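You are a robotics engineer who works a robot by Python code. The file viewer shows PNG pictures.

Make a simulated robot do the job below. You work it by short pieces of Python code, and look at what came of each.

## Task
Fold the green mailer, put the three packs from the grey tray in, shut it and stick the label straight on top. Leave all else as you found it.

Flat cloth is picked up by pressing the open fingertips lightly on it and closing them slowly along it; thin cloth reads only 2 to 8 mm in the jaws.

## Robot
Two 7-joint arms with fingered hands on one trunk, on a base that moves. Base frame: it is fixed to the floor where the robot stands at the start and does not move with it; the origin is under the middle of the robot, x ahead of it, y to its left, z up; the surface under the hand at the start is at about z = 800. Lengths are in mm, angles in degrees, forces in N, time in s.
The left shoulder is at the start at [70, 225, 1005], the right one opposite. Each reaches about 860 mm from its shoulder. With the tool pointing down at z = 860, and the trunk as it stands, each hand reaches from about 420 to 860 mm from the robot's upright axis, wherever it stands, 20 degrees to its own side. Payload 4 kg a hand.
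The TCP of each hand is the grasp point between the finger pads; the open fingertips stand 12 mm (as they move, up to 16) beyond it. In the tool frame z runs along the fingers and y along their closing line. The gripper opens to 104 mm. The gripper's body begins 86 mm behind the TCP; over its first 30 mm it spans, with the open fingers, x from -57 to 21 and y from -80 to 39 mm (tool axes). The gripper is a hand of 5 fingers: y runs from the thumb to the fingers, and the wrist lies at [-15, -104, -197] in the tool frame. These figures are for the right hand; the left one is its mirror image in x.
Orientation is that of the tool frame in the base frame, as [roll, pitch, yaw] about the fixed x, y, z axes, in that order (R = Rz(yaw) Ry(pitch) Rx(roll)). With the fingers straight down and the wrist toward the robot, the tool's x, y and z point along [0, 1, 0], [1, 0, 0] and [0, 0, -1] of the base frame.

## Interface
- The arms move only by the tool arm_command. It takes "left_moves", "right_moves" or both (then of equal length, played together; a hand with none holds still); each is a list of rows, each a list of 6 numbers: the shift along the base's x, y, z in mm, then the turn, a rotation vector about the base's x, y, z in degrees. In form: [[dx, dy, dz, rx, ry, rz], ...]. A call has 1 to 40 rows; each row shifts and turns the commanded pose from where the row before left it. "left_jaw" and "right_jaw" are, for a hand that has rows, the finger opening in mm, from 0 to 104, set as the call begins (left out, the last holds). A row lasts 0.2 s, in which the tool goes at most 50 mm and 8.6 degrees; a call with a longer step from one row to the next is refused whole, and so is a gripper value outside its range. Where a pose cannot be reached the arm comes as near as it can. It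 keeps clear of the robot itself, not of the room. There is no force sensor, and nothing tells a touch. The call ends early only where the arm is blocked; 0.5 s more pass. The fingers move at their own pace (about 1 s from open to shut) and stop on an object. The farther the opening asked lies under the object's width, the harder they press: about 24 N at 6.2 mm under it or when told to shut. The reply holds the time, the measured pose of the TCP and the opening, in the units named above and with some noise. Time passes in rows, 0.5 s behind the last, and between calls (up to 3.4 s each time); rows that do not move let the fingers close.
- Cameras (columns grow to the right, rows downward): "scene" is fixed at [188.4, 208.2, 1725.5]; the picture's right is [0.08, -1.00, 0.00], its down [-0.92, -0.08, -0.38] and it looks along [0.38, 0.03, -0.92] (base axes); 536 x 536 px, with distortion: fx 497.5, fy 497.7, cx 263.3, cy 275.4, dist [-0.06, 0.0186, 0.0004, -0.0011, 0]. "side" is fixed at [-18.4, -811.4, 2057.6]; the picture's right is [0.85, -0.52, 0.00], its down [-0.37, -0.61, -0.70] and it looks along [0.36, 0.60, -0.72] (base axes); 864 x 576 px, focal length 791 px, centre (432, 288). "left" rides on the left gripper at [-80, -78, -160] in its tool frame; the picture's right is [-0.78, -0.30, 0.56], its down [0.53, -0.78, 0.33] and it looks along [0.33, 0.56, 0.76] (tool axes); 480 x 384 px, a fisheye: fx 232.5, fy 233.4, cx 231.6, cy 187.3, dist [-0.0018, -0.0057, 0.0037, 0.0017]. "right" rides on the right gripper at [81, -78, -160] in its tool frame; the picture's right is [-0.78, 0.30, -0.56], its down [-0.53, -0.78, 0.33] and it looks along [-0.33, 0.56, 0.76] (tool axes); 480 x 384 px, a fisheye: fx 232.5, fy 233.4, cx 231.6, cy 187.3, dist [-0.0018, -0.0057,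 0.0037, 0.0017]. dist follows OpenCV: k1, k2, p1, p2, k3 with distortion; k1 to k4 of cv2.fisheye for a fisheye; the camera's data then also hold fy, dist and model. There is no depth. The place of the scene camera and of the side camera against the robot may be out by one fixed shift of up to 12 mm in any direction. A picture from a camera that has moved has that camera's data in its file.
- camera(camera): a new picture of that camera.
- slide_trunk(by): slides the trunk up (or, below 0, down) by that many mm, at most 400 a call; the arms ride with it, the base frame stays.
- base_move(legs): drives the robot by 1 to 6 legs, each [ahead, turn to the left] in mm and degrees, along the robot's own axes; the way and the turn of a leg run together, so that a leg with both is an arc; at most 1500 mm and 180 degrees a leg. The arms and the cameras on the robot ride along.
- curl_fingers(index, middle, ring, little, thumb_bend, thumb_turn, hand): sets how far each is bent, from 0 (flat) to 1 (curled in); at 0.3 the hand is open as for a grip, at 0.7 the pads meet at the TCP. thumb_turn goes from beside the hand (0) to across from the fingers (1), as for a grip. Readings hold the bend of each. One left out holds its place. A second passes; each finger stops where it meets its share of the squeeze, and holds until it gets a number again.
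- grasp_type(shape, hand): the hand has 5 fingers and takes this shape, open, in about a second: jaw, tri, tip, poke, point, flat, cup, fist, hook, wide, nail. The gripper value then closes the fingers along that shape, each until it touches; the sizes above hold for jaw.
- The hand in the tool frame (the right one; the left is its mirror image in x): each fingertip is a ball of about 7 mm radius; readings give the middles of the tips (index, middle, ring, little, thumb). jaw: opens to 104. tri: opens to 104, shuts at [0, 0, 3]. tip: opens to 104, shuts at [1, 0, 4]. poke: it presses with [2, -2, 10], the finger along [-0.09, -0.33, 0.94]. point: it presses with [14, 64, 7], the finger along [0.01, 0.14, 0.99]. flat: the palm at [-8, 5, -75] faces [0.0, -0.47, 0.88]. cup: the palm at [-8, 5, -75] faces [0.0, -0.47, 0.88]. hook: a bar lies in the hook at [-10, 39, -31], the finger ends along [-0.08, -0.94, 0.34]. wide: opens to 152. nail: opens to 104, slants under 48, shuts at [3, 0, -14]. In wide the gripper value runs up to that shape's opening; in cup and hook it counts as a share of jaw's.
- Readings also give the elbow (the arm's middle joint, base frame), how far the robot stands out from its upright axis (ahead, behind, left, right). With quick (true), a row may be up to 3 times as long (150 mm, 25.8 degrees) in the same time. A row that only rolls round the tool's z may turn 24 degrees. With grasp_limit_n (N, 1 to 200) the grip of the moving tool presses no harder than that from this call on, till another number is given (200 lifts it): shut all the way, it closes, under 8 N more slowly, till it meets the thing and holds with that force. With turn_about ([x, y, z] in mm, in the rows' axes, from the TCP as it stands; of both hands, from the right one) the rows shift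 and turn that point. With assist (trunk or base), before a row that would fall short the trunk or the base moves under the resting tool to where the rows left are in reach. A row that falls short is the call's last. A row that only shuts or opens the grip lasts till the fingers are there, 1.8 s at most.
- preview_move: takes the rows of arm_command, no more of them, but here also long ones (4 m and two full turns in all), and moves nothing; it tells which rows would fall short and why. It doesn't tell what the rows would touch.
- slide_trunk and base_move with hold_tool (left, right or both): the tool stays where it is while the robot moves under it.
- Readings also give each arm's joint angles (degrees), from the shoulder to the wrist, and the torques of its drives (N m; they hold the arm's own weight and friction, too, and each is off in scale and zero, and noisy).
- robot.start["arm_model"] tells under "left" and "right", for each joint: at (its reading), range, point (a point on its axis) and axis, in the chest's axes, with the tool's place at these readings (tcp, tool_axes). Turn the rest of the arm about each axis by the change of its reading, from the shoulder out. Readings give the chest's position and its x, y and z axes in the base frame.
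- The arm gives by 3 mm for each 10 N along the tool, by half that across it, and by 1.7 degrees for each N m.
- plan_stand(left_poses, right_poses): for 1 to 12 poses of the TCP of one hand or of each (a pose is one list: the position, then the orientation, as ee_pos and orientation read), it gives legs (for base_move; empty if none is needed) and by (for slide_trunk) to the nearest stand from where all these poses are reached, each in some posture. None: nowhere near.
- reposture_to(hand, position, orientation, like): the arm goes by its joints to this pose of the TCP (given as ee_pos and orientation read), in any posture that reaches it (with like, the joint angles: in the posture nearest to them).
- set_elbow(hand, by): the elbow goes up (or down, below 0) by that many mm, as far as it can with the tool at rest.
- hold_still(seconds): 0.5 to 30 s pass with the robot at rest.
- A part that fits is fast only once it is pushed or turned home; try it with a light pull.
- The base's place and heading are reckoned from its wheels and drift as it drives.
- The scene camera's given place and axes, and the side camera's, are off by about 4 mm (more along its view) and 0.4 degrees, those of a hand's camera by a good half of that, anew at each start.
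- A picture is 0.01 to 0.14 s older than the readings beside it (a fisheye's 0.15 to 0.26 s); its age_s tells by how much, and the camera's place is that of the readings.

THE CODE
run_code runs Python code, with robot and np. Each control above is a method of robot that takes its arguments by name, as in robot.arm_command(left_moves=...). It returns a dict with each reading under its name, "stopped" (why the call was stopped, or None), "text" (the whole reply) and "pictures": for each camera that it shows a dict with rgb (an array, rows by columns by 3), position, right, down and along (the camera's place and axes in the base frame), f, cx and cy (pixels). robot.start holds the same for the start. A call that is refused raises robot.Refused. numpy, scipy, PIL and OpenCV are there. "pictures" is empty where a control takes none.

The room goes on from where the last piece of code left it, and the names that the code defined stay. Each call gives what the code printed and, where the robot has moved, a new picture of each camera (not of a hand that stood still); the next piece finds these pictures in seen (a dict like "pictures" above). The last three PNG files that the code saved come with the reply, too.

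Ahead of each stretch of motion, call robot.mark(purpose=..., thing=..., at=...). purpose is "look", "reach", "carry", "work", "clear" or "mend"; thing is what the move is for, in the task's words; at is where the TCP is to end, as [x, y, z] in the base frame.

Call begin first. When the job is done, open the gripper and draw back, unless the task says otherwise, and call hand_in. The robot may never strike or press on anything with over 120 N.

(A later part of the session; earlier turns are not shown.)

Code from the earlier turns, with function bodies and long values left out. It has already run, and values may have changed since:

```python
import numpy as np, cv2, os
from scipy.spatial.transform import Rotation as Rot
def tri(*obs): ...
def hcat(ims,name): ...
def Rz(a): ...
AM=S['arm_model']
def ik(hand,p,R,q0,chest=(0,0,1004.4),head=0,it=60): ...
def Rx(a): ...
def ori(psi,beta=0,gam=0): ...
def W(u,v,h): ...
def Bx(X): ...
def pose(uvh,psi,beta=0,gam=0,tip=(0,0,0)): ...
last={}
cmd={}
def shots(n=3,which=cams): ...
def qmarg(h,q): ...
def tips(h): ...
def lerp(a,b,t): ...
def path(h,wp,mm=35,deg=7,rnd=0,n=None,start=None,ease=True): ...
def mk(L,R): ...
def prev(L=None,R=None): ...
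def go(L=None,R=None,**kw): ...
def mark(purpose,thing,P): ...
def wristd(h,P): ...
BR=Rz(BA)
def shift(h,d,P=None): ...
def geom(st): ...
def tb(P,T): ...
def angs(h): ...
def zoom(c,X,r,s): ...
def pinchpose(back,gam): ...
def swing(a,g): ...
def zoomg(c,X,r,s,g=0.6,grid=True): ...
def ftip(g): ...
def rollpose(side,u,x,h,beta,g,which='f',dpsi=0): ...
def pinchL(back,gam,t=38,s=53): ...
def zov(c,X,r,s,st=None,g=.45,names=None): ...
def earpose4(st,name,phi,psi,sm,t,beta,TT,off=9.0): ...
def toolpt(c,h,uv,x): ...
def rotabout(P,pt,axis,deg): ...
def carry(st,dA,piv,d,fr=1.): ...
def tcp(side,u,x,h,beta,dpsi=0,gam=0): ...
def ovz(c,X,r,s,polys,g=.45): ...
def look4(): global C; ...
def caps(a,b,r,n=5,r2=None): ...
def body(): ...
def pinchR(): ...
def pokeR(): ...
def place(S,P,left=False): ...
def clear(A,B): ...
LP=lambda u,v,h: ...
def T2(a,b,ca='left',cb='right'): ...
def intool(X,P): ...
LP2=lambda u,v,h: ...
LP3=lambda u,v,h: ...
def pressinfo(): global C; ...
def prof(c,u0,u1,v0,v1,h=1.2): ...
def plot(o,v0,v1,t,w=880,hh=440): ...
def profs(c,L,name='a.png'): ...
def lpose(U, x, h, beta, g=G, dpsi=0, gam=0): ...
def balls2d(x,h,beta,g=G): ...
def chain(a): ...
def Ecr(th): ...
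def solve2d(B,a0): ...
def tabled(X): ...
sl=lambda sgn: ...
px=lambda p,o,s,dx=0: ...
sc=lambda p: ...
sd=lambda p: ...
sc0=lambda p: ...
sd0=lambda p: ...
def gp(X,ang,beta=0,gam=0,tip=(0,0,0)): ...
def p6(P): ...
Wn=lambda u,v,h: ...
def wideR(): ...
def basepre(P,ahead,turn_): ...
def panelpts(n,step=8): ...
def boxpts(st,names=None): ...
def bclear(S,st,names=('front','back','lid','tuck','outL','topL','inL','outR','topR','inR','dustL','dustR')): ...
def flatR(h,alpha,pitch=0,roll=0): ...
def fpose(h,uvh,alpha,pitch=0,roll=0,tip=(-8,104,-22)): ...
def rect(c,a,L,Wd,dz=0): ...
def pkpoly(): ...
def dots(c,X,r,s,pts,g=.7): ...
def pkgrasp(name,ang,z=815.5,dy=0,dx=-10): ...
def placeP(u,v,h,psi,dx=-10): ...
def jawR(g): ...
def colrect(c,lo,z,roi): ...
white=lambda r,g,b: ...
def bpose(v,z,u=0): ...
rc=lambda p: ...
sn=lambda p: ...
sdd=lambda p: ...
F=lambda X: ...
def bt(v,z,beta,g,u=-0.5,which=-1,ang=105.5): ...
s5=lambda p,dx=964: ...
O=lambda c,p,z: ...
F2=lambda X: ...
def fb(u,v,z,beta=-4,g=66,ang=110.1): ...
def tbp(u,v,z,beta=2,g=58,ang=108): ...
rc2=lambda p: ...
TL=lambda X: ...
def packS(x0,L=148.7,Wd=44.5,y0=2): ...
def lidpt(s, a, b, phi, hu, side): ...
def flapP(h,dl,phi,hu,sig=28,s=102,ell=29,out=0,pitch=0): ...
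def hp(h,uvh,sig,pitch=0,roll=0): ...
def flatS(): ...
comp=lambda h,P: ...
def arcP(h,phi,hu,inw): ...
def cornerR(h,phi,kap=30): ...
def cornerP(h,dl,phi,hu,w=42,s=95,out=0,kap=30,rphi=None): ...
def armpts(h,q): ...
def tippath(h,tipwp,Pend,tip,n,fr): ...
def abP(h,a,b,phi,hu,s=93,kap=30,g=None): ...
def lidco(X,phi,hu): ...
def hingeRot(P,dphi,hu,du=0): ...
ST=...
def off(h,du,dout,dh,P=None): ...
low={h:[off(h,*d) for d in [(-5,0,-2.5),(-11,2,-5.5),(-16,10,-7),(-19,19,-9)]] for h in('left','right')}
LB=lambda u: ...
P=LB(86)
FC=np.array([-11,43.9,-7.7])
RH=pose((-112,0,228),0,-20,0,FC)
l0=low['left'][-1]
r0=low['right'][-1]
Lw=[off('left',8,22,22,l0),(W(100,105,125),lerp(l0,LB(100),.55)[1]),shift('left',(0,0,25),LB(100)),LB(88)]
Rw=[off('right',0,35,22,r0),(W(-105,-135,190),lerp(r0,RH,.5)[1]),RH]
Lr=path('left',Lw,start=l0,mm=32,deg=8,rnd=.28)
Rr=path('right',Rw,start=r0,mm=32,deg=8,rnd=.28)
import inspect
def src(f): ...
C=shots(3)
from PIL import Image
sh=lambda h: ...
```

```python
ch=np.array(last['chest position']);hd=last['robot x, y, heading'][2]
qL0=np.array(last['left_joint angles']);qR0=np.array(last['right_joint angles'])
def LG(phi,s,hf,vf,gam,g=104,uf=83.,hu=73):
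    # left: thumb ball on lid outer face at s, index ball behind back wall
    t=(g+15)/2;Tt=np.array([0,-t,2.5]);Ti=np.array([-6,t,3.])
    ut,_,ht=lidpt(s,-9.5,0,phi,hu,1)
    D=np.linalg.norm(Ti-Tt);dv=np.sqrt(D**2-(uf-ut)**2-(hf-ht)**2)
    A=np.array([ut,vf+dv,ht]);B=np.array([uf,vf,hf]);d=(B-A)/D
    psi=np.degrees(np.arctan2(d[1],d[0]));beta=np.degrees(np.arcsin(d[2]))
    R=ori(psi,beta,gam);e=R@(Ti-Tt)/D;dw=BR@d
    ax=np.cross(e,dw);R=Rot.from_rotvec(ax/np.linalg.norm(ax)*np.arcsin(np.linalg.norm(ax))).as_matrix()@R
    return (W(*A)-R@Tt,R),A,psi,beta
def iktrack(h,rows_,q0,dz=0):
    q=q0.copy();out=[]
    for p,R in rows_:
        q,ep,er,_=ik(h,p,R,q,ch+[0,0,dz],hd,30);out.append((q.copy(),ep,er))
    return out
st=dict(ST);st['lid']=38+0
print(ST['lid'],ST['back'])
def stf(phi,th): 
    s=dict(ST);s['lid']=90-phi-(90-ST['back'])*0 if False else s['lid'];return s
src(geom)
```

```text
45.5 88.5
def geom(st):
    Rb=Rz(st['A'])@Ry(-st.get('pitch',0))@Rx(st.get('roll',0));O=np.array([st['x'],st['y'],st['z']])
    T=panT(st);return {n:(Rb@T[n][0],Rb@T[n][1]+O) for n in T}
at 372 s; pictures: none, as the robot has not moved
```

```python
def stf(phi,th,dust=87):
    s=dict(ST);s['lid']=180-ST['back']-phi;s['tuck']=th;s['dustL']=s['dustR']=dust;return s
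st=stf(38,0)
B=boxpts(st,['tuck','lid']);print(np.round([Bx(B['tuck'].mean(0)),Bx(B['lid'].mean(0))]))
for s,hf,vf in [(60,55,0),(60,55,-15),(70,55,0),(50,55,0)]:
  for gam in [-30,-15,0,15,30]:
    P,A,psi,beta=LG(38,s,hf,vf,gam)
    rr=path('left',[P],20,5)
    o=iktrack('left',rr,qL0)
    q,ep,er=o[-1]
    S=place(jawR(104),P,True)
    print(s,hf,vf,gam,'thumb',np.round(A),'psi,beta',round(psi),round(beta),'wrist',np.round(Bx(P[0]+P[1]@[15,-104,-197])),'q',np.round(q),round(ep),round(er),qmarg('left',q),bclear(S,st,['back']),bclear(S,st,['lid']),bclear(S,st,['tuck']),'minh',round((S[0][:,2]-S[1]).min()-802))
```

```text
[[-62.   0. 176.]
 [ 18.  -1. 114.]]
60 55 0 -30 thumb [ 32.  89. 115.] psi,beta -60 -30 wrist [150. 106. 282.] q [  96.   15. -126.   59.  -39.   67.  165.] 0 0 (7, 7) (2, 'back') (2, 'lid') (72, 'tuck') minh 37
60 55 0 -15 thumb [ 32.  89. 115.] psi,beta -60 -30 wrist [115.  72. 302.] q [ 103.   13. -131.   71.  -48.   57.  168.] 0 0 (4, 7) (2, 'back') (2, 'lid') (69, 'tuck') minh 44
60 55 0 0 thumb [ 32.  89. 115.] psi,beta -60 -30 wrist [ 73.  42. 311.] q [ 114.    6. -143.   81.  -50.   43.  170.] 0 0 (2, 7) (2, 'back') (2, 'lid') (65, 'tuck') minh 48
60 55 0 15 thumb [ 32.  89. 115.] psi,beta -60 -30 wrist [ 27.  18. 308.] q [ 125.   -7. -145.   94.  -52.   25.  170.] 99 15 (2, 3) (2, 'back') (2, 'lid') (35, 'tuck') minh 48
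60 55 0 30 thumb [ 32.  89. 115.] psi,beta -60 -30 wrist [-20.   0. 293.] q [ 142.  -21. -145.  107.  -13.    5.  147.] 203 26 (2, 2) (-4, 'back') (-4, 'lid') (-12, 'tuck') minh 48
60 55 -15 -30 thumb [ 32.  74. 115.] psi,beta -60 -30 wrist [150.  91. 282.] q [  96.   12. -126.   58.  -38.   67.  165.] 0 0 (7, 7) (2, 'back') (2, 'lid') (72, 'tuck') minh 37
60 55 -15 -15 thumb [ 32.  74. 115.] psi,beta -60 -30 wrist [115.  57. 302.] q [ 104.   11. -132.   70.  -46.   57.  168.] 0 0 (4, 7) (2, 'back') (2, 'lid') (69, 'tuck') minh 44
60 55 -15 0 thumb [ 32.  74. 115.] psi,beta -60 -30 wrist [ 73.  27. 311.] q [ 114.    3. -144.   80.  -48.   43.  170.] 0 0 (2, 7) (2, 'back') (2, 'lid') (65, 'tuck') minh 48
60 55 -15 15 thumb [ 32.  74. 115.] psi,beta -60 -30 wrist [ 27.   3. 308.] q [ 125.   -9. -145.   92.  -50.   26.  170.] 95 14 (2, 3) (2, 'back') (2, 'lid') (35, 'tuck') minh 48
60 55 -15 30 thumb [ 32.  74. 115.] psi,beta -60 -30 wrist [-20. -15. 293.] q [ 141.  -21. -145.  104.  -26.    7.  161.] 188 24 (2, 2) (-4, 'back') (-4, 'lid') (-12, 'tuck') minh 48
70 55 0 -30 thumb [ 24.  79. 122.] psi,beta -53 -34 wrist [145. 102. 285.] q [ 100.   12. -134.   61.  -32.   64.  170.] 0 0 (2, 7) (3, 'back') (2, 'lid') (62, 'tuck') minh 37
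70 55 0 -15 thumb [ 24.  79. 122.] psi,beta -53 -34 wrist [115.  63. 304.] q [ 108.    7. -141.   70.  -36.   55.  170.] 0 0 (2, 7) (2, 'back') (2, 'lid') (60, 'tuck') minh 44
70 55 0 0 thumb [ 24.  79. 122.] psi,beta -53 -34 wrist [ 78.  28. 313.] q [ 116.    0. -145.   79.  -42.   44.  170.] 25 6 (2, 3) (2, 'back') (2, 'lid') (57, 'tuck') minh 48
70 55 0 15 thumb [ 24.  79. 122.] psi,beta -53 -34 wrist [ 35.  -2. 310.] q [ 126.  -12. -145.   90.  -44.   30.  170.] 111 17 (2, 3) (2, 'back') (2, 'lid') (43, 'tuck') minh 48
70 55 0 30 thumb [ 24.  79. 122.] psi,beta -53 -34 wrist [-10. -24. 296.] q [ 139.  -21. -145.  101.  -36.   14.  170.] 174 25 (2, 2) (-2, 'back') (-1, 'lid') (-4, 'tuck') minh 48
50 55 0 -30 thumb [ 39.  97. 109.] psi,beta -66 -27 wrist [155. 110. 278.] q [  93.   16. -120.   57.  -44.   70.  159.] 0 0 (13, 7) (2, 'back') (1, 'lid') (81, 'tuck') minh 36
50 55 0 -15 thumb [ 39.  97. 109.] psi,beta -66 -27 wrist [116.  82. 299.] q [ 100.   17. -124.   71.  -54.   59.  163.] 0 0 (9, 7) (2, 'back') (1, 'lid') (77, 'tuck') minh 44
50 55 0 0 thumb [ 39.  97. 109.] psi,beta -66 -27 wrist [ 71.  57. 308.] q [ 107.   15. -131.   83.  -65.   48.  170.] 0 1 (2, 7) (2, 'back') (1, 'lid') (73, 'tuck') minh 48
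50 55 0 15 thumb [ 39.  97. 109.] psi,beta -66 -27 wrist [ 23.  37. 305.] q [ 124.   -2. -145.   95.  -60.   23.  170.] 81 12 (2, 3) (0, 'back') (1, 'lid') (29, 'tuck') minh 48
50 55 0 30 thumb [ 39.  97. 109.] psi,beta -66 -27 wrist [-25.  23. 290.] q [  52.   20.  -59.  103. -149.   95.  161.] 0 0 (11, 7) (-6, 'back') (-5, 'lid') (-18, 'tuck') minh 48
at 372 s; pictures: none, as the robot has not moved
```

```python
def LG2(phi,s,hf,vf,gam,g=104,uf=83.,hu=73):
    # left: thumb ball behind back wall, index ball on the lid at s
    t=(g+15)/2;Tt=np.array([0,-t,2.5]);Ti=np.array([-6,t,3.])
    ut,_,ht=lidpt(s,-9.5,0,phi,hu,1)
    D=np.linalg.norm(Ti-Tt);dv=np.sqrt(D**2-(uf-ut)**2-(hf-ht)**2)
    B=np.array([ut,vf-dv,ht]);A=np.array([uf,vf,hf]);d=(B-A)/D
    psi=np.degrees(np.arctan2(d[1],d[0]));beta=np.degrees(np.arcsin(d[2]))
    R=ori(psi,beta,gam);e=R@(Ti-Tt)/D;dw=BR@d
    ax=np.cross(e,dw);R=Rot.from_rotvec(ax/np.linalg.norm(ax)*np.arcsin(np.linalg.norm(ax))).as_matrix()@R
    return (W(*A)-R@Tt,R),B,psi,beta
for fn,cases,gams in [(LG,[(60,55,0)],[-60,-45]),(LG2,[(60,55,20),(75,55,20),(60,55,40)],[-15,0,15,30,45])]:
 for s,hf,vf in cases:
  for gam in gams:
    P,A,psi,beta=fn(38,s,hf,vf,gam)
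    rr=path('left',[P],20,5)
    o=iktrack('left',rr,qL0)
    q,ep,er=o[-1]
    S=place(jawR(104),P,True)
    print(fn.__name__,s,hf,vf,gam,'lidpt',np.round(A),round(psi),round(beta),'wrist',np.round(Bx(P[0]+P[1]@[15,-104,-197])),wristd('left',[P]),'q',np.round(q),round(ep),round(er),qmarg('left',q),bclear(S,st,['back'])[0],bclear(S,st,['lid'])[0],bclear(S,st,['tuck'])[0],'minh',round((S[0][:,2]-S[1]).min()-802))
```

```text
LG 60 55 0 -60 lidpt [ 32.  89. 115.] -60 -30 wrist [189. 174. 215.] [624.] q [  82.   12. -119.   34.  -23.   87.  165.] 0 0 (7, 7) 3 2 72 minh 20
LG 60 55 0 -45 lidpt [ 32.  89. 115.] -60 -30 wrist [175. 140. 252.] [603.] q [  89.   14. -122.   47.  -31.   77.  164.] 0 0 (8, 7) 3 2 72 minh 29
LG2 60 55 20 -15 lidpt [ 32. -69. 115.] -120 30 wrist [206. 105. 195.] [651.] q [ 73.   2. -90.  21. -33. 103.  82.] 13 1 (12, 6) 2 2 67 minh 48
LG2 60 55 20 0 lidpt [ 32. -69. 115.] -120 30 wrist [165. 135. 203.] [606.] q [ 70.  16. -82.  45. -37.  85.  81.] 0 0 (30, 6) 2 2 64 minh 48
LG2 60 55 20 15 lidpt [ 32. -69. 115.] -120 30 wrist [119. 160. 200.] [561.] q [ 61.  26. -70.  65. -46.  70.  79.] 0 0 (45, 6) 0 1 53 minh 48
LG2 60 55 20 30 lidpt [ 32. -69. 115.] -120 30 wrist [ 72. 177. 186.] [522.] q [ 51.  32. -61.  78. -50.  57.  73.] 0 0 (55, 2) -6 -5 35 minh 48
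LG2 60 55 20 45 lidpt [ 32. -69. 115.] -120 30 wrist [ 27. 186. 161.] [491.] q [ 39.  35. -53.  87. -52.  47.  63.] 0 0 (57, 4) -9 -9 31 minh 48
LG2 75 55 20 -15 lidpt [ 20. -53. 125.] -131 36 wrist [228.  90. 182.] [678.] q [ 74.   1. -95.  21. -27. 107.  77.] 22 7 (8, 6) 2 2 54 minh 48
LG2 75 55 20 0 lidpt [ 20. -53. 125.] -131 36 wrist [193. 128. 190.] [638.] q [ 72.   3. -91.  18. -28. 106.  67.] 0 0 (9, 6) 2 1 51 minh 48
LG2 75 55 20 15 lidpt [ 20. -53. 125.] -131 36 wrist [153. 161. 187.] [598.] q [ 66.  20. -78.  49. -34.  85.  68.] 0 0 (30, 6) 2 1 48 minh 48
LG2 75 55 20 30 lidpt [ 20. -53. 125.] -131 36 wrist [109. 185. 173.] [561.] q [ 55.  28. -65.  65. -40.  73.  64.] 0 0 (42, 6) -3 -3 42 minh 48
LG2 75 55 20 45 lidpt [ 20. -53. 125.] -131 36 wrist [ 65. 201. 150.] [531.] q [ 43.  31. -53.  75. -43.  64.  56.] 0 0 (51, 6) -10 -9 34 minh 48
LG2 60 55 40 -15 lidpt [ 32. -49. 115.] -120 30 wrist [206. 125. 195.] [649.] q [ 73.  -5. -92.   4. -33. 113.  75.] 16 2 (2, 4) 3 2 67 minh 48
LG2 60 55 40 0 lidpt [ 32. -49. 115.] -120 30 wrist [165. 155. 203.] [604.] q [ 70.  18. -83.  46. -37.  86.  80.] 0 0 (29, 6) 3 2 64 minh 48
LG2 60 55 40 15 lidpt [ 32. -49. 115.] -120 30 wrist [119. 180. 200.] [561.] q [ 61.  28. -70.  65. -45.  72.  78.] 0 0 (43, 6) 1 1 57 minh 48
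LG2 60 55 40 30 lidpt [ 32. -49. 115.] -120 30 wrist [ 72. 197. 186.] [522.] q [ 50.  34. -61.  78. -49.  59.  72.] 0 0 (56, 6) -6 -5 46 minh 48
LG2 60 55 40 45 lidpt [ 32. -49. 115.] -120 30 wrist [ 27. 206. 161.] [492.] q [ 39.  37. -51.  87. -51.  49.  61.] 0 0 (57, 4) -9 -9 31 minh 48
at 372 s; pictures: none, as the robot has not moved
```

```python
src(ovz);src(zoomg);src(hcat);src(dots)
def measP(h): return (np.array(last[h+'_ee_pos']),Rot.from_euler('xyz',last[h+'_orientation'],degrees=True).as_matrix())
ims=[]
for h in ['left','right']:
    p,R=measP(h);m=np.array([-1 if h=='left' else 1,1,1])
    A=[p+R@(m*np.array(x)) for x in [(9,38,-73),(7,53.5,-25),(7,45,-7.3),(6,35,3.5)]]
    Bm=[p+R@(m*np.array(x)) for x in [(12,29,-76),(9,55,-38),(7,49.5,-11),(6,35,3.5)]]
    for c in ['scene','side']:
        ims.append(ovz(C[c],p+R@[0,30,-35],36 if c=='scene' else 40,8,[np.array(A),np.array(Bm)],0.7))
hcat(ims[:2],'p1.png');hcat(ims[2:],'p2.png')
```

```text
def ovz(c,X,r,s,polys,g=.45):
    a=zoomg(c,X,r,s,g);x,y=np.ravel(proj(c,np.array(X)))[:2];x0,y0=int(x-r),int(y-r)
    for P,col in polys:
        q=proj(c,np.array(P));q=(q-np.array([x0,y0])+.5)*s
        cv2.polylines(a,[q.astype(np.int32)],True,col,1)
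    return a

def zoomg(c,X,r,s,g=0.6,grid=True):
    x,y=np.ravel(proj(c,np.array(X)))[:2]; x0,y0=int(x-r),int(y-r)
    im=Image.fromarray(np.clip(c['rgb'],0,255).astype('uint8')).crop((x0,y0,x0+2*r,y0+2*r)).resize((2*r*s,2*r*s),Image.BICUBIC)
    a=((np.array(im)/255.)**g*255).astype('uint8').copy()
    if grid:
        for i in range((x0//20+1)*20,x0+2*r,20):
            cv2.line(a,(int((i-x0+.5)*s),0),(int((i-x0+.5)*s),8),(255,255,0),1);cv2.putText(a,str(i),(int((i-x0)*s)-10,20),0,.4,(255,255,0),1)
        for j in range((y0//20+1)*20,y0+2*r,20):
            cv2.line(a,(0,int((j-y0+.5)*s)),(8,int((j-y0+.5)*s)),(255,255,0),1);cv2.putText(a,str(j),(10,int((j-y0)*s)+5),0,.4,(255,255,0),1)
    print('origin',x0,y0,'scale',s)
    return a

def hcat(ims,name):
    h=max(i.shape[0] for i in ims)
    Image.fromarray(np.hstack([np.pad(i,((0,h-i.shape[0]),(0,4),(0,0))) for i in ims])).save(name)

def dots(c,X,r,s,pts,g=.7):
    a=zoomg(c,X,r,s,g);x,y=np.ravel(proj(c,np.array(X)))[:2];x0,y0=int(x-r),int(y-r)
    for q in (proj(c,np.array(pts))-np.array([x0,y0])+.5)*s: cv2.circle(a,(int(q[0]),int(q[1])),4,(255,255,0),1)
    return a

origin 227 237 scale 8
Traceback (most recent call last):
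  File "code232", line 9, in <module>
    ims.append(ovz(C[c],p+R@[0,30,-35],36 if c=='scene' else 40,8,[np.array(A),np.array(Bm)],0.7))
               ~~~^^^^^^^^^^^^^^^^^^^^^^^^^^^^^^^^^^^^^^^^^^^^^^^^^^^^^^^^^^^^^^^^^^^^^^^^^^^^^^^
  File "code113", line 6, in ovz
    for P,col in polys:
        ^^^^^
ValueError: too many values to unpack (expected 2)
at 372 s; pictures: none, as the robot has not moved
```

```python
C=shots(6)
ims=[]
for h in ['left','right']:
    p,R=measP(h);m=np.array([-1 if h=='left' else 1,1,1])
    A=[p+R@(m*np.array(x)) for x in [(9,38,-73),(7,53.5,-25),(7,45,-7.3),(6,35,3.5)]]
    Bm=[p+R@(m*np.array(x)) for x in [(12,29,-76),(9,55,-38),(7,49.5,-11),(6,35,3.5)]]
    for c in ['scene','side']:
        ims.append(ovz(C[c],p+R@[0,30,-35],36 if c=='scene' else 36,9,[(A+A[::-1],(255,0,0)),(Bm+Bm[::-1],(0,255,255))],0.7))
hcat(ims[:2],'p1.png');hcat(ims[2:],'p2.png')
```

```text
origin 227 237 scale 9
origin 340 217 scale 9
origin 346 227 scale 9
origin 408 273 scale 9
at 372 s; pictures: p1.png, p2.png
```

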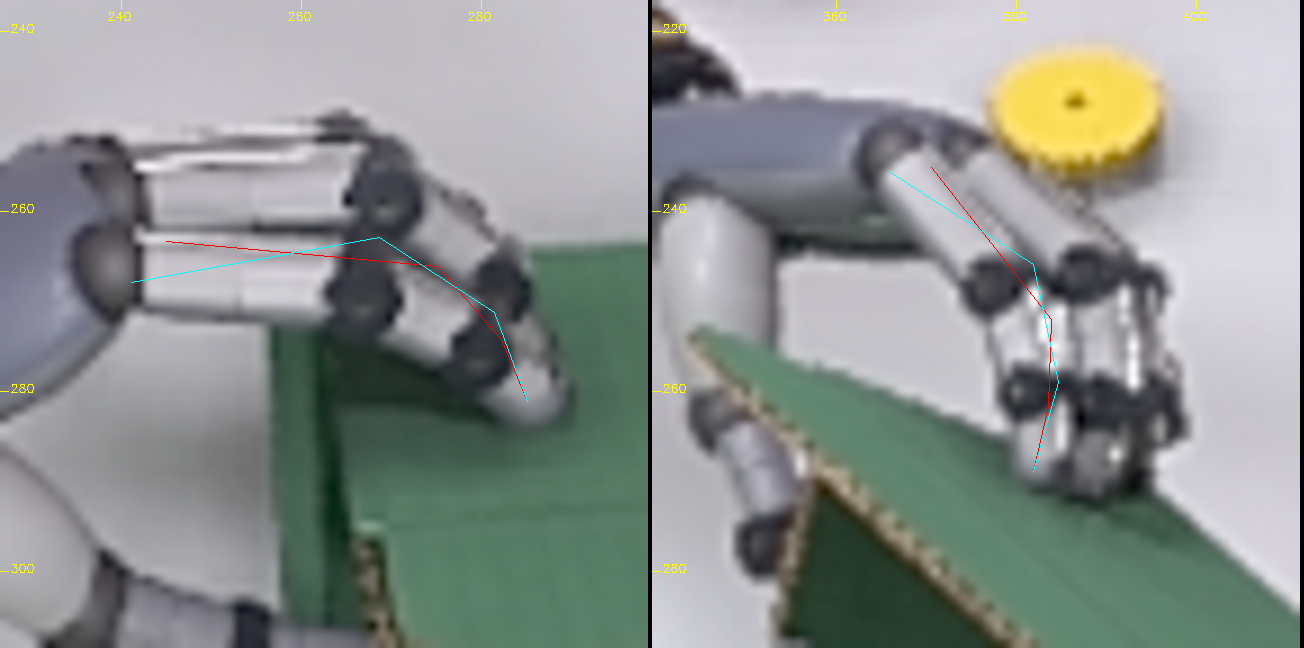

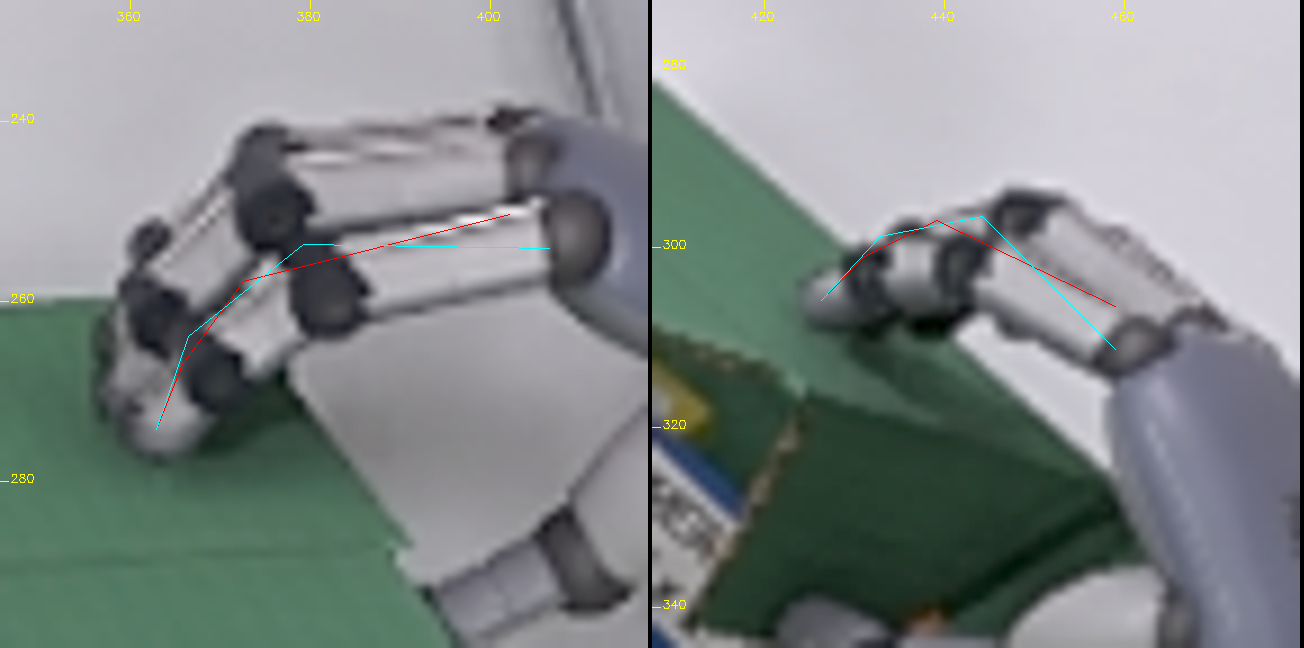

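```python
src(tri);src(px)
def tt(h,ps,os_,pd,od):
    p,R=measP(h)
    a=(np.array(ps)/9+np.array(os_)-.5);b=(np.array(pd)/9+np.array(od)-.5)
    X=tri([(C['scene'],a),(C['side'],b)])
    X=X[0] if isinstance(X,tuple) else X
    return np.round(R.T@(X-p),1)
try:
  for nm,h,os_,od,L in [('Lindex','left',(227,237),(340,217),[((115,267),(237,157)),((362,298),(341,285)),((476,358),(370,393)),((527,397),(382,465))]),
   ('Lmid','left',(227,237),(340,217),[((115,190),(298,145)),((382,193),(431,272)),((497,290),(445,400)),((540,370),(443,465))]),
   ('Rindex','right',(346,227),(408,273),[((572,238),(486,347)),((326,298),(310,265)),((216,378),(216,275)),((160,422),(174,300))]),
   ('Rmid','right',(346,227),(408,273),[((535,168),(543,330)),((272,212),(373,213)),((155,315),(260,245))])]:
    print(nm,[tt(h,a,os_,b,od) for a,b in L])
except Exception as e: print(e)
```

```text
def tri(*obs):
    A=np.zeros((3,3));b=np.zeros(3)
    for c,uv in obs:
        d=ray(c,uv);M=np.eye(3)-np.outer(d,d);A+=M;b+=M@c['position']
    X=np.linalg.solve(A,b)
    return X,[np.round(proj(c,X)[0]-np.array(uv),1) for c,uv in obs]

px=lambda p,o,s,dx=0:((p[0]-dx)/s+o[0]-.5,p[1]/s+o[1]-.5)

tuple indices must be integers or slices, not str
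at 372 s; pictures: none, as the robot has not moved
```

```python
def tt(h,ps,os_,pd,od):
    p,R=measP(h)
    X,e=tri((C['scene'],px(ps,os_,9)),(C['side'],px(pd,od,9)))
    return np.round(R.T@(X-p),1)
for nm,h,os_,od,L in [('Lindex','left',(227,237),(340,217),[((115,267),(237,157)),((362,298),(341,285)),((476,358),(370,393)),((527,397),(382,465))]),
   ('Lmid','left',(227,237),(340,217),[((115,190),(298,145)),((382,193),(431,272)),((497,290),(445,400)),((540,370),(443,465))]),
   ('Rindex','right',(346,227),(408,273),[((572,238),(486,347)),((326,298),(310,265)),((216,378),(216,275)),((160,422),(174,300))]),
   ('Rmid','right',(346,227),(408,273),[((535,168),(543,330)),((272,212),(373,213)),((155,315),(260,245))])]:
    J=np.array([tt(h,a,os_,b,od) for a,b in L]);d=np.diff(J,axis=0)
    print(nm,J.tolist(),'len',np.round(np.linalg.norm(d,axis=1)),'ang',np.round(np.degrees(np.arctan2(d[:,1],d[:,2]))))
```

```text
Lindex [[-11.7, 30.2, -79.9], [-13.7, 45.3, -36.9], [-11.7, 42.1, -11.5], [-6.8, 36.2, 2.7]] len [46. 26. 16.] ang [ 19.  -7. -23.]
Lmid [[4.8, 36.7, -82.8], [6.0, 57.4, -37.5], [6.3, 48.9, -8.8], [5.1, 40.4, 5.1]] len [50. 30. 16.] ang [ 25. -16. -31.]
Rindex [[12.3, 29.4, -80.9], [12.3, 44.4, -36.2], [10.9, 41.0, -11.3], [5.6, 35.5, 2.3]] len [47. 25. 16.] ang [ 19.  -8. -22.]
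Rmid [[-7.0, 34.7, -82.5], [-6.9, 56.4, -36.9], [-8.9, 48.6, -7.7]] len [51. 30.] ang [ 25. -15.]
at 372 s; pictures: none, as the robot has not moved
```

```python
FING={'index':[(12,30,-80),(13,45,-36.5),(11,41.5,-11.4),(6,35,3)],
      'middle':[(-6,35.5,-82.5),(-6.5,56.5,-37),(-8,48.5,-8.3),(-10.5,35,3.5)],
      'ring':[(-24,33,-82),(-25,52,-38),(-26.5,46,-12),(-28,35,-.5)],
      'little':[(-42,29,-80),(-42,42,-44),(-42.5,41,-26),(-43,37,-11.5)]}
def jaw2(g):
    S=body();t=(g+15)/2
    for n,J in FING.items():
        J=np.array(J,float);m=J[0];c=J[3]-m
        a=np.arcsin((c[1]+t-35)/np.hypot(c[1],c[2]))-np.arctan2(c[1],c[2])
        Rm=Rx(-np.degrees(a));J=m+(J-m)@Rm.T
        S+=caps(J[0],J[1],10,6,9)+caps(J[1],J[2],9,5,8.3)+caps(J[2],J[3],8.3,4,7.5)
    S+=caps((0,-38-g*.1,-48),(0,-25-g*.36,-14),13,4,10)+caps((0,-25-g*.36,-14),(0,-t,3),9,3,7)
    return S
def edge(phi,th,a=65,b=1.2,hu=73):
    p=np.radians(phi);i=np.radians(th-phi)
    K=np.array([hu-139.5*np.cos(p),71+139.5*np.sin(p)]);d=-np.array([np.cos(i),np.sin(i)]);n=np.array([-np.sin(i),np.cos(i)])
    return K+a*d+b*n
FM=np.array([-7,52.5+8.3,-22.6+2.3])   # middle of the middle finger's middle phalanx, back surface
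DIP=np.array([-8,48.5,-8.3])
def Rfold(phi,v,psi,gam):
    out=[]
    for th,be in [(0,-42),(20,-36),(45,-27),(70,-18)]:
        e=edge(phi,th);out.append(pose((e[0],v,e[1]),psi,be,gam,FM))
    for th,be,a in [(90,-4,57),(108,12,54)]:
        e=edge(phi,th,a,9.7);out.append(pose((e[0],v,e[1]),psi,be,gam,DIP))
    return out
for dz in [0,100,180]:
 for v in [0,45]:
  for psi,gam in [(0,0),(0,20),(0,35),(15,20),(25,0)]:
    WP=Rfold(38,v,psi,gam)
    rr=path('right',[shift('right',(0,-40,40)),shift('right',(-10,-60,30),WP[0])]+WP,25,6)
    o=iktrack('right',rr,qR0,dz)
    print(dz,v,psi,gam,'maxerr',round(max(x[1] for x in o)),round(max(x[2] for x in o)),'minmarg',min(qmarg('right',x[0]) for x in o),'qend',np.round(o[-1][0]),'wr0',np.round(Bx(WP[0][0]+WP[0][1]@[-15,-104,-197])),'wrN',np.round(Bx(WP[-1][0]+WP[-1][1]@[-15,-104,-197])))
```

```text
0 0 0 0 maxerr 103 30 minmarg (2, 1) qend [  92.   -2. -117.  127.   40. -103.  135.] wr0 [-92.  -8. 439.] wrN [-253.   -7.  262.]
0 0 0 20 maxerr 115 26 minmarg (2, 1) qend [  61.   21. -100.  136.    5.  -99.  114.] wr0 [-101.  -68.  429.] wrN [-250.  -71.  249.]
0 0 0 35 maxerr 103 23 minmarg (2, 3) qend [ 40.  32. -84. 138.  -9. -78. 105.] wr0 [-116. -108.  412.] wrN [-245. -114.  225.]
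0 0 15 20 maxerr 92 22 minmarg (2, 3) qend [ 60.  32. -96. 138.   7. -78. 100.] wr0 [-83. -69. 429.] wrN [-225. -117.  249.]
0 0 25 0 maxerr 58 14 minmarg (2, 2) qend [  77.   22. -108.  137.   16.  -89.   98.] wr0 [-88.  -9. 439.] wrN [-232.  -86.  262.]
0 45 0 0 maxerr 129 33 minmarg (2, 1) qend [  91.   -8. -114.  119.   43. -102.  134.] wr0 [-92.  37. 439.] wrN [-253.   38.  262.]
0 45 0 20 maxerr 104 25 minmarg (2, 1) qend [  65.   11. -102.  129.    9. -100.  119.] wr0 [-101.  -23.  429.] wrN [-250.  -26.  249.]
0 45 0 35 maxerr 87 18 minmarg (2, 2) qend [ 41.  22. -86. 132.  -9. -82. 106.] wr0 [-116.  -63.  412.] wrN [-245.  -69.  225.]
0 45 15 20 maxerr 84 18 minmarg (2, 2) qend [ 63.  22. -98. 133.   8. -82. 104.] wr0 [-83. -24. 429.] wrN [-225.  -72.  249.]
0 45 25 0 maxerr 67 17 minmarg (2, 2) qend [  81.   12. -110.  130.   21.  -89.  103.] wr0 [-88.  36. 439.] wrN [-232.  -41.  262.]
100 0 0 0 maxerr 48 6 minmarg (2, 3) qend [  59.    8. -111.  117.    7. -106.  113.] wr0 [-92.  -8. 439.] wrN [-253.   -7.  262.]
100 0 0 20 maxerr 0 0 minmarg (2, 3) qend [ 33.  25. -89. 123. -17. -83.  99.] wr0 [-101.  -68.  429.] wrN [-250.  -71.  249.]
100 0 0 35 maxerr 0 0 minmarg (10, 3) qend [ 20.  32. -77. 124. -22. -60. 102.] wr0 [-116. -108.  412.] wrN [-245. -114.  225.]
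100 0 15 20 maxerr 94 17 minmarg (2, 3) qend [ 38.  34. -90. 126.  -9. -65.  93.] wr0 [-83. -69. 429.] wrN [-225. -117.  249.]
100 0 25 0 maxerr 94 16 minmarg (2, 2) qend [  49.   27. -100.  125.   -5.  -80.   82.] wr0 [-88.  -9. 439.] wrN [-232.  -86.  262.]
100 45 0 0 maxerr 0 0 minmarg (2, 3) qend [  61.   -0. -111.  110.   12. -106.  115.] wr0 [-92.  37. 439.] wrN [-253.   38.  262.]
100 45 0 20 maxerr 0 0 minmarg (10, 3) qend [ 34.  16. -90. 118. -16. -86. 100.] wr0 [-101.  -23.  429.] wrN [-250.  -26.  249.]
100 45 0 35 maxerr 0 0 minmarg (14, 4) qend [ 22.  24. -79. 119. -23. -64. 101.] wr0 [-116.  -63.  412.] wrN [-245.  -69.  225.]
100 45 15 20 maxerr 80 14 minmarg (2, 2) qend [ 40.  25. -93. 121.  -8. -69.  94.] wr0 [-83. -24. 429.] wrN [-225.  -72.  249.]
100 45 25 0 maxerr 94 19 minmarg (2, 2) qend [  52.   18. -102.  120.   -2.  -84.   86.] wr0 [-88.  36. 439.] wrN [-232.  -41.  262.]
180 0 0 0 maxerr 0 0 minmarg (5, 3) qend [ 32.  13. -95. 105. -18. -94.  95.] wr0 [-92.  -8. 439.] wrN [-253.   -7.  262.]
180 0 0 20 maxerr 0 0 minmarg (11, 3) qend [ 20.  24. -83. 110. -27. -68.  99.] wr0 [-101.  -68.  429.] wrN [-250.  -71.  249.]
180 0 0 35 maxerr 0 0 minmarg (16, 4) qend [  8.  28. -70. 110. -32. -45. 102.] wr0 [-116. -108.  412.] wrN [-245. -114.  225.]
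180 0 15 20 maxerr 116 15 minmarg (2, 3) qend [ 26.  32. -86. 112. -19. -53.  92.] wr0 [-83. -69. 429.] wrN [-225. -117.  249.]
180 0 25 0 maxerr 126 20 minmarg (2, 2) qend [ 34.  27. -94. 113. -16. -69.  79.] wr0 [-88.  -9. 439.] wrN [-232.  -86.  262.]
180 45 0 0 maxerr 0 0 minmarg (10, 3) qend [ 34.   5. -96.  98. -16. -95.  96.] wr0 [-92.  37. 439.] wrN [-253.   38.  262.]
180 45 0 20 maxerr 0 0 minmarg (18, 3) qend [ 22.  16. -85. 105. -26. -71.  99.] wr0 [-101.  -23.  429.] wrN [-250.  -26.  249.]
180 45 0 35 maxerr 0 0 minmarg (19, 4) qend [ 11.  21. -73. 105. -32. -49. 102.] wr0 [-116.  -63.  412.] wrN [-245.  -69.  225.]
180 45 15 20 maxerr 3 0 minmarg (2, 3) qend [ 26.  24. -85. 108. -18. -56.  90.] wr0 [-83. -24. 429.] wrN [-225.  -72.  249.]
180 45 25 0 maxerr 125 22 minmarg (2, 2) qend [ 36.  19. -96. 108. -14. -72.  80.] wr0 [-88.  36. 439.] wrN [-232.  -41.  262.]
at 372 s; pictures: none, as the robot has not moved
```

```python
ims=[]
for h in ['left','right']:
    p,R=measP(h);m=np.array([-1 if h=='left' else 1,1,1])
    A=[p+R@(m*np.array(x)) for x in [(0,-25,-80),(0,-43.5,-48),(0,-45,-14),(0,-35,3)]]
    for c in ['scene','side']:
        ims.append(ovz(C[c],p+R@[0,-35,-45],36,9,[(A+A[::-1],(255,0,0))],0.7))
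hcat(ims[:2],'p1.png');hcat(ims[2:],'p2.png')
ims=[]
for h in ['left','right']:
    p,R=measP(h);m=np.array([-1 if h=='left' else 1,1,1])
    A=[p+R@(m*np.array(x)) for x in [(0,-25,-80),(0,-43.5,-48),(0,-45,-14),(0,-35,3)]]
    ims.append(ovz(C[h],p+R@[0,-40,-65],85,4,[(A+A[::-1],(255,0,0))],0.7))
hcat(ims,'a.png')
```

```text
origin 205 265 scale 9
origin 316 228 scale 9
origin 368 251 scale 9
origin 409 308 scale 9
origin 104 186 scale 4
origin 183 179 scale 4
at 372 s; pictures: p1.png, p2.png, a.png
```

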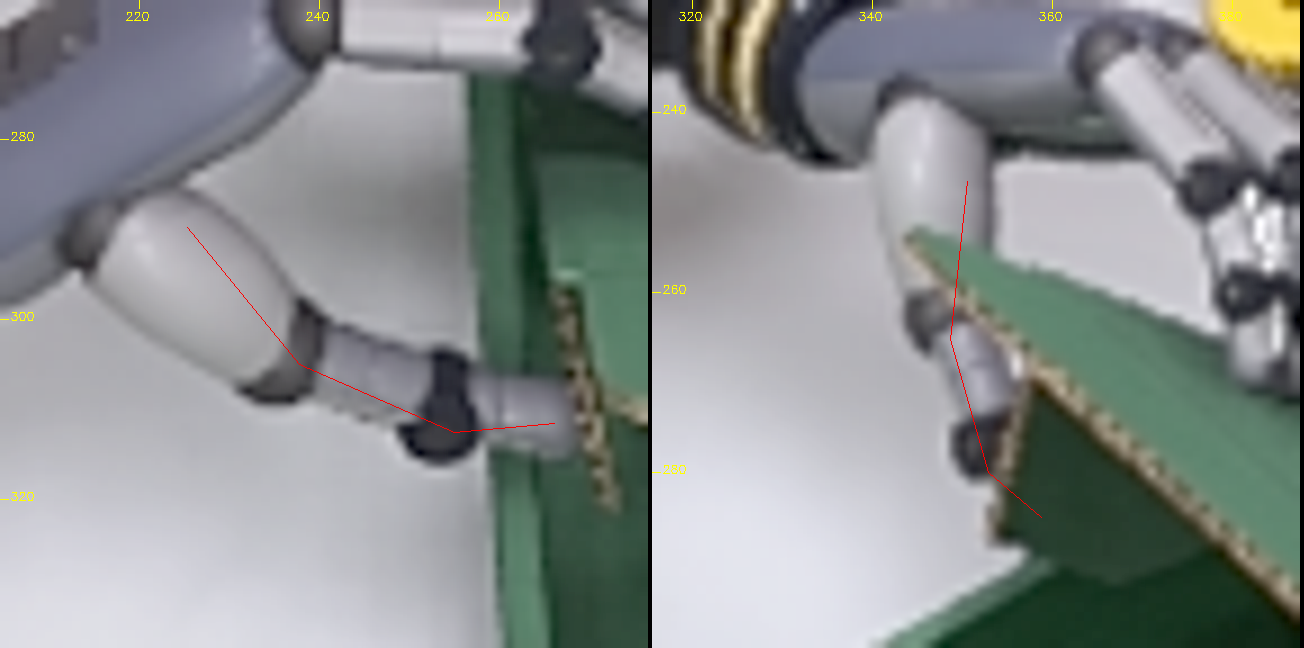

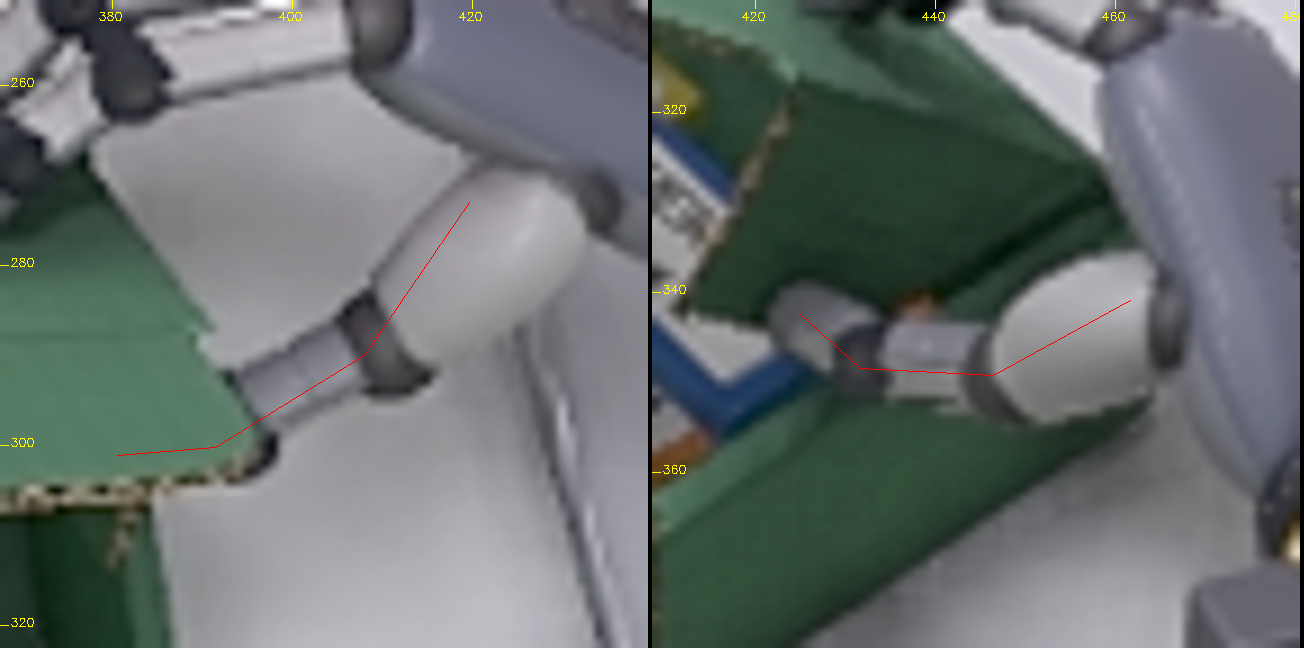

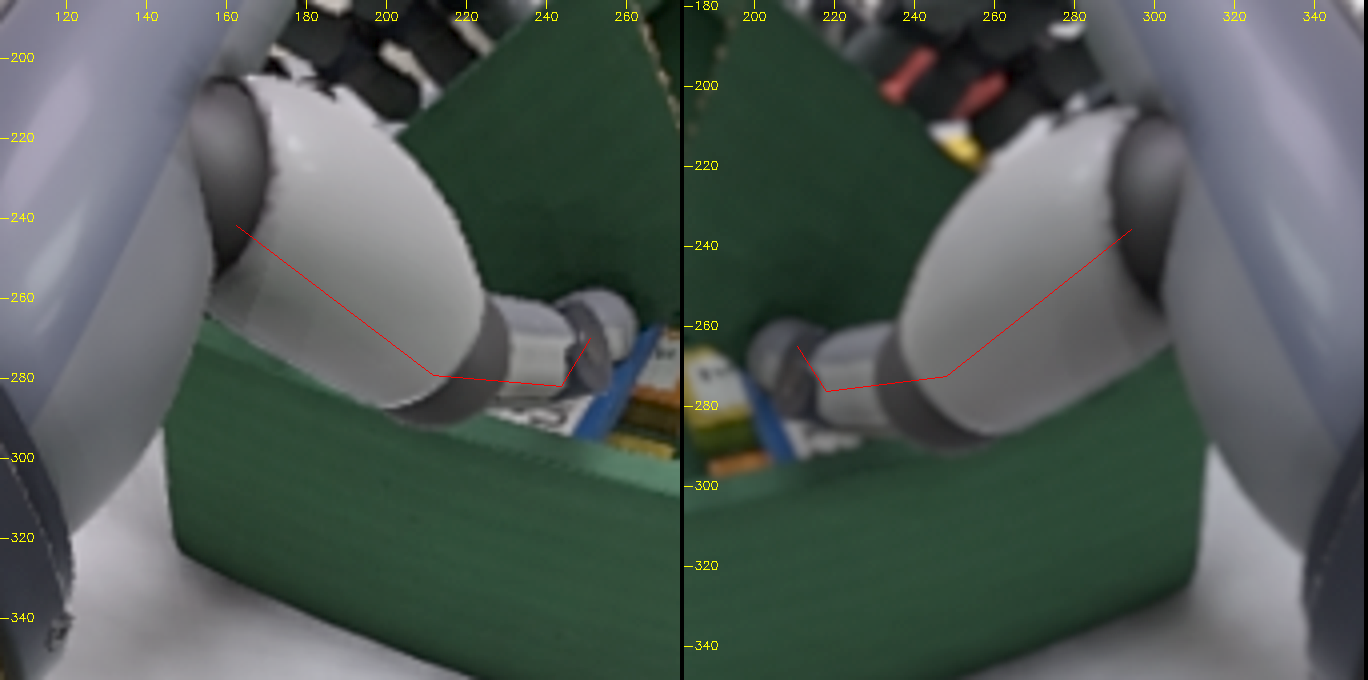

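```python
for nm,h,os_,od,L in [('L','left',(205,265),(316,228),[((105,243),(263,110)),((285,358),(293,310)),((442,412),(333,440))]),
   ('R','right',(368,251),(409,308),[((575,215),(508,325)),((388,340),(348,368)),((245,425),(205,362))])]:
    J=np.array([tt(h,a,os_,b,od) for a,b in L]+[last[h+'_fingertips'][4]]);d=np.diff(J,axis=0)
    print(nm,J.tolist(),'len',np.round(np.linalg.norm(d,axis=1)),'ang',np.round(np.degrees(np.arctan2(d[:,1],d[:,2]))))
print([ (k,type(v)) for k,v in robot.start.items() if k not in last][:20])
print(robot.start['arm_model']['right'].keys())
```

```text
L [[-13.3, -25.6, -96.0], [-5.1, -39.7, -52.7], [-4.2, -39.9, -19.4], [1.1, -35.3, 3.1]] len [46. 33. 24.] ang [-18.  -0.  12.]
R [[13.2, -29.8, -95.5], [4.1, -41.1, -52.8], [6.2, -41.9, -19.7], [0.0, -36.2, 2.7]] len [45. 33. 24.] ang [-15.  -1.  14.]
[('pictures', <class 'dict'>), ('arm_model', <class 'dict'>)]
dict_keys(['at', 'range', 'point', 'axis', 'slides', 'tcp', 'tool_axes'])
at 372 s; pictures: none, as the robot has not moved
```

```python
THB=np.array([(13,-28,-96),(5,-40.5,-53),(5,-41,-19.5),(0,-35.5,3)],float)
def chain(J,ty,tz):
    # rotate about first joint and scale so that the tip lands on (ty,tz)
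    J=np.array(J,float);m=J[0];c=J[3]-m;a=np.arctan2(ty-m[1],tz-m[2])-np.arctan2(c[1],c[2]);k=np.hypot(ty-m[1],tz-m[2])/np.hypot(c[1],c[2])
    return m+((J-m)@Rx(-np.degrees(a)).T)*[1,k,k]
def hand3(g,flatf=False):
    t=(g+15)/2;dz=-16*max(0,g-104)/48
    S=[]
    for x in (10,-10,-28,-44): S+=caps((x,28,-80),(x*.7-5,-40,-125),14,7,18)
    S+=caps((-15,-55,-145),(-15,-104,-197),35,3,45)+[(np.array((81,-78,-165)),28)]+caps((81,-85,-175),(10,-90,-190),12,4)
    for n,J in FING.items():
        J=chain(J,J[3][1]+t-35,J[3][2]+dz+(-6 if n=='little' and g>80 else 0))
        if flatf: J=J[0]+np.outer([0,.5,.8,1],[0,.78,.62])*{'index':88,'middle':96,'ring':91,'little':72}[n]
        S+=caps(J[0],J[1],10,6,9)+caps(J[1],J[2],9,5,8.3)+caps(J[2],J[3],8.3,4,7.5)
    nf=len(S);T=chain(THB,-t,3+dz)
    S+=caps(T[0],T[1]*.75+T[0]*.25,16,5,15)+caps(T[1],T[2],10,8,9)+caps(T[2],T[3],9,8,7.5)
    return S,nf,T
def thumbpose(T,phi,th,v,psi,be,gam,d):
    # edge of the tuck touches the thumb d mm above the tip centre
    R=ori(psi,be,gam);seg=(T[3],T[2]) if d<24 else (T[2],T[1]);dd=d if d<24 else d-24
    ax=(seg[1]-seg[0])/np.linalg.norm(seg[1]-seg[0]);c=seg[0]+ax*dd
    a=BR.T@R@ax;inc=np.arctan2(a[2],a[0]);n=np.array([np.sin(inc),-np.cos(inc)])
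    e=edge(phi,th)-9*n
    return (W(e[0],v,e[1])-R@c,R),np.degrees(inc)-90-3
S152,nf,T152=hand3(152)
print(np.round(T152))
for v in [10]:
 for psi,gam in [(0,0),(0,20),(0,35),(0,50),(20,20),(20,35),(-15,35),(35,20),(35,35)]:
    WP=[];info=[]
    for th,be,d in [(0,-22,22),(20,-14,25),(45,-4,27),(70,3,25),(88,8,12)]:
        P,e=thumbpose(T152,38,th,v,psi,be,gam,d);WP.append(P);S=place(S152[:nf],P)
        info.append((round(e),bclear(S,stf(38,th),['lid','tuck'])[0]))
    rr=path('right',[shift('right',(0,-40,40)),shift('right',(-10,-40,20),WP[0])]+WP,25,6)
    o=iktrack('right',rr,qR0,0)
    print(v,psi,gam,'err',round(max(x[1] for x in o)),round(max(x[2] for x in o)),'marg',min(qmarg('right',x[0]) for x in o),'qend',np.round(o[-1][0]),info)
```

```text
[[ 13. -28. -96.]
 [  5. -60. -65.]
 [  5. -77. -35.]
 [  0. -84. -13.]]
10 0 0 err 0 0 marg (6, 3) qend [  87.   11. -107.  113.   37.  -90.  111.] [(-41, 17), (-47, 15), (-37, 14), (-30, 16), (-11, 24)]
10 0 20 err 0 0 marg (14, 3) qend [ 67.  24. -91. 120.  19. -80. 106.] [(-40, 11), (-49, 10), (-39, 9), (-32, 5), (-10, 8)]
10 0 35 err 0 0 marg (20, 4) qend [ 52.  31. -80. 121.  11. -65. 104.] [(-42, 6), (-52, 5), (-42, 1), (-35, -10), (-12, -9)]
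10 0 50 err 0 0 marg (19, 4) qend [ 37.  33. -68. 120.   7. -47. 102.] [(-44, 3), (-59, 1), (-49, -15), (-42, -15), (-14, -15)]
10 20 20 err 86 10 marg (2, 3) qend [ 75.  26. -98. 116.  27. -57.  94.] [(-41, 9), (-51, 8), (-42, 7), (-36, 10), (-12, 16)]
10 20 35 err 52 6 marg (2, 3) qend [ 67.  32. -91. 115.  27. -42.  94.] [(-46, 5), (-57, 4), (-49, 4), (-43, 0), (-19, 2)]
10 -15 35 err 0 0 marg (14, 4) qend [ 46.  27. -77. 124.   1. -82. 111.] [(-36, 0), (-45, -1), (-34, -11), (-27, -13), (-5, -13)]
10 35 20 err 55 7 marg (2, 3) qend [  81.   25. -103.  112.   37.  -42.   82.] [(-39, 0), (-51, -2), (-42, -3), (-36, 0), (-13, 14)]
10 35 35 err 31 4 marg (2, 3) qend [  79.   29. -104.  108.   43.  -24.   81.] [(-46, -2), (-59, -4), (-51, -6), (-45, -3), (-22, 10)]
at 372 s; pictures: none, as the robot has not moved
```

```python
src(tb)
for h in ['left','right']:
    T=np.array(last[h+'_fingertips'])
    print(h,'now',np.round([Bx(x) for x in tips(h)]).tolist(),[lidco(x,45.5,73).tolist() for x in tips(h)[:4]])
    for P in [cmd[h]]+low[h]:
        X=P[0]+T@P[1].T
        b=np.array([Bx(x) for x in X])
        # lid angle at which each finger just touches
        ph=[np.degrees(np.arctan2(q[2]-71,73-q[0])-np.arcsin(9/np.hypot(q[2]-71,73-q[0]))) for q in b[:4]]
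        S=place(hand3(55)[0],P,h=='left')
        print('  idx',np.round(b[0]),'thumb',np.round(b[4]),'phi touch',np.round(ph,1),'v',np.round(b[:4,1]),bclear(S,stf(36,0),['topL','topR','outL','outR']),'minh',round((S[0][:,2]-S[1]).min()-802))
```

```text
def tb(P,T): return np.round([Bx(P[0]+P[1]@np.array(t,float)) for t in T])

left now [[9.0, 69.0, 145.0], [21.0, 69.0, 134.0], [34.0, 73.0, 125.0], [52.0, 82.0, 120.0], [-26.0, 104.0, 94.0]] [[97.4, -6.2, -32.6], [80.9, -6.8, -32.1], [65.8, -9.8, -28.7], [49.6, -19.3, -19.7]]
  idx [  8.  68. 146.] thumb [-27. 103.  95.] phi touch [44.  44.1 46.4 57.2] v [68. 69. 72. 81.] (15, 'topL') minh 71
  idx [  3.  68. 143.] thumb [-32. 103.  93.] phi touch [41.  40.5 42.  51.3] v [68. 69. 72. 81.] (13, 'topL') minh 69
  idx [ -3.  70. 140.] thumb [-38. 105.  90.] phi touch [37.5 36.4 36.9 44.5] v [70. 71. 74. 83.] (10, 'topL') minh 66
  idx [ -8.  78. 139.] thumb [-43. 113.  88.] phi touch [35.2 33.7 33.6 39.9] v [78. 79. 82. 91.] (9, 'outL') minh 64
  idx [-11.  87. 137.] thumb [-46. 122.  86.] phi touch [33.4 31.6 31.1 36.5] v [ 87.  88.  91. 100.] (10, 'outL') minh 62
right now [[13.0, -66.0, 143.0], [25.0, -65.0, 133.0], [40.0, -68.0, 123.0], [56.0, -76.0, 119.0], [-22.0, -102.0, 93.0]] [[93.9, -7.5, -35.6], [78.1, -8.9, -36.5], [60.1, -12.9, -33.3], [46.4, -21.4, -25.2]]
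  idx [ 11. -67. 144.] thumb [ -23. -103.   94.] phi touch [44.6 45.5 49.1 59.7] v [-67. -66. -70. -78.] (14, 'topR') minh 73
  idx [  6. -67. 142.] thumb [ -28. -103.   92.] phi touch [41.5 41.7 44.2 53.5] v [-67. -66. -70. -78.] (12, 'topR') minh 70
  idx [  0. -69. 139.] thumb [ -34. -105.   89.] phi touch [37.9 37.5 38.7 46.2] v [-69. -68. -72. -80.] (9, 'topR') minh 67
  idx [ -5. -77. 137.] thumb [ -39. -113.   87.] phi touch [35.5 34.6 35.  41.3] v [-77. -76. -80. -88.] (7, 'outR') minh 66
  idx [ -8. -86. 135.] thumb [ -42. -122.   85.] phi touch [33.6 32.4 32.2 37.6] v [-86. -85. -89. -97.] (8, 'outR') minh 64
at 372 s; pictures: none, as the robot has not moved
```

```python
Lr=low['left']+[off('left',3,1,6,low['left'][-1]),off('left',5,2,12,low['left'][-1])]
Rr=low['right']+[off('right',3,1,6,low['right'][-1]),off('right',5,2,12,low['right'][-1])]
print([np.round(Bx(P[0])) for P in Lr[-3:]],[np.round(Bx(P[0])) for P in Rr[-3:]])
r=prev(Lr,Rr)
if 'short' not in r['text']:
    mark('work','lid of the green mailer, flaps inside the walls',Rr)
    go(L=Lr,R=Rr)
    C=shots(3)
    Image.fromarray(np.hstack([np.uint8(C['left']['rgb']),np.uint8(C['right']['rgb'])])).resize((1440,576)).save('a.png')
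```

```text
[array([-26., 108., 112.]), array([-23., 109., 118.]), array([-21., 110., 124.])] [array([ -21., -106.,  110.]), array([ -18., -107.,  116.]), array([ -16., -108.,  122.])]
PREVIEW: every row is in reach
left fingertips at the last pose, as now bent (base frame): [[478.0, 213.0, 951.0], [490.0, 215.0, 939.0], [503.0, 221.0, 930.0], [518.0, 233.0, 926.0], [437.0, 243.0, 899.0]]
right fingertips at the last pose, as now bent (base frame): [[508.0, 39.0, 950.0], [521.0, 43.0, 939.0], [536.0, 42.0, 930.0], [553.0, 35.0, 926.0], [480.0, -1.0, 900.0]]
t 374.2 stopped None
  left box [-19.3 109.4 121.4] err(box) [ 1.4 -0.5 -2.2] [-0.2  0.4  0.1] gap 54.8 q [ 25.  47. -38.  84. -28.  66. 119.]
  right box [ -15.9 -106.7  122.1] err(box) [ 0.2  1.4 -0.1] [0.1 0.  0.2] gap 54.9 q [ 35.  46. -55.  87. -21.  54. 114.]
at 374 s; pictures: scene, right, left, side, a.png
```

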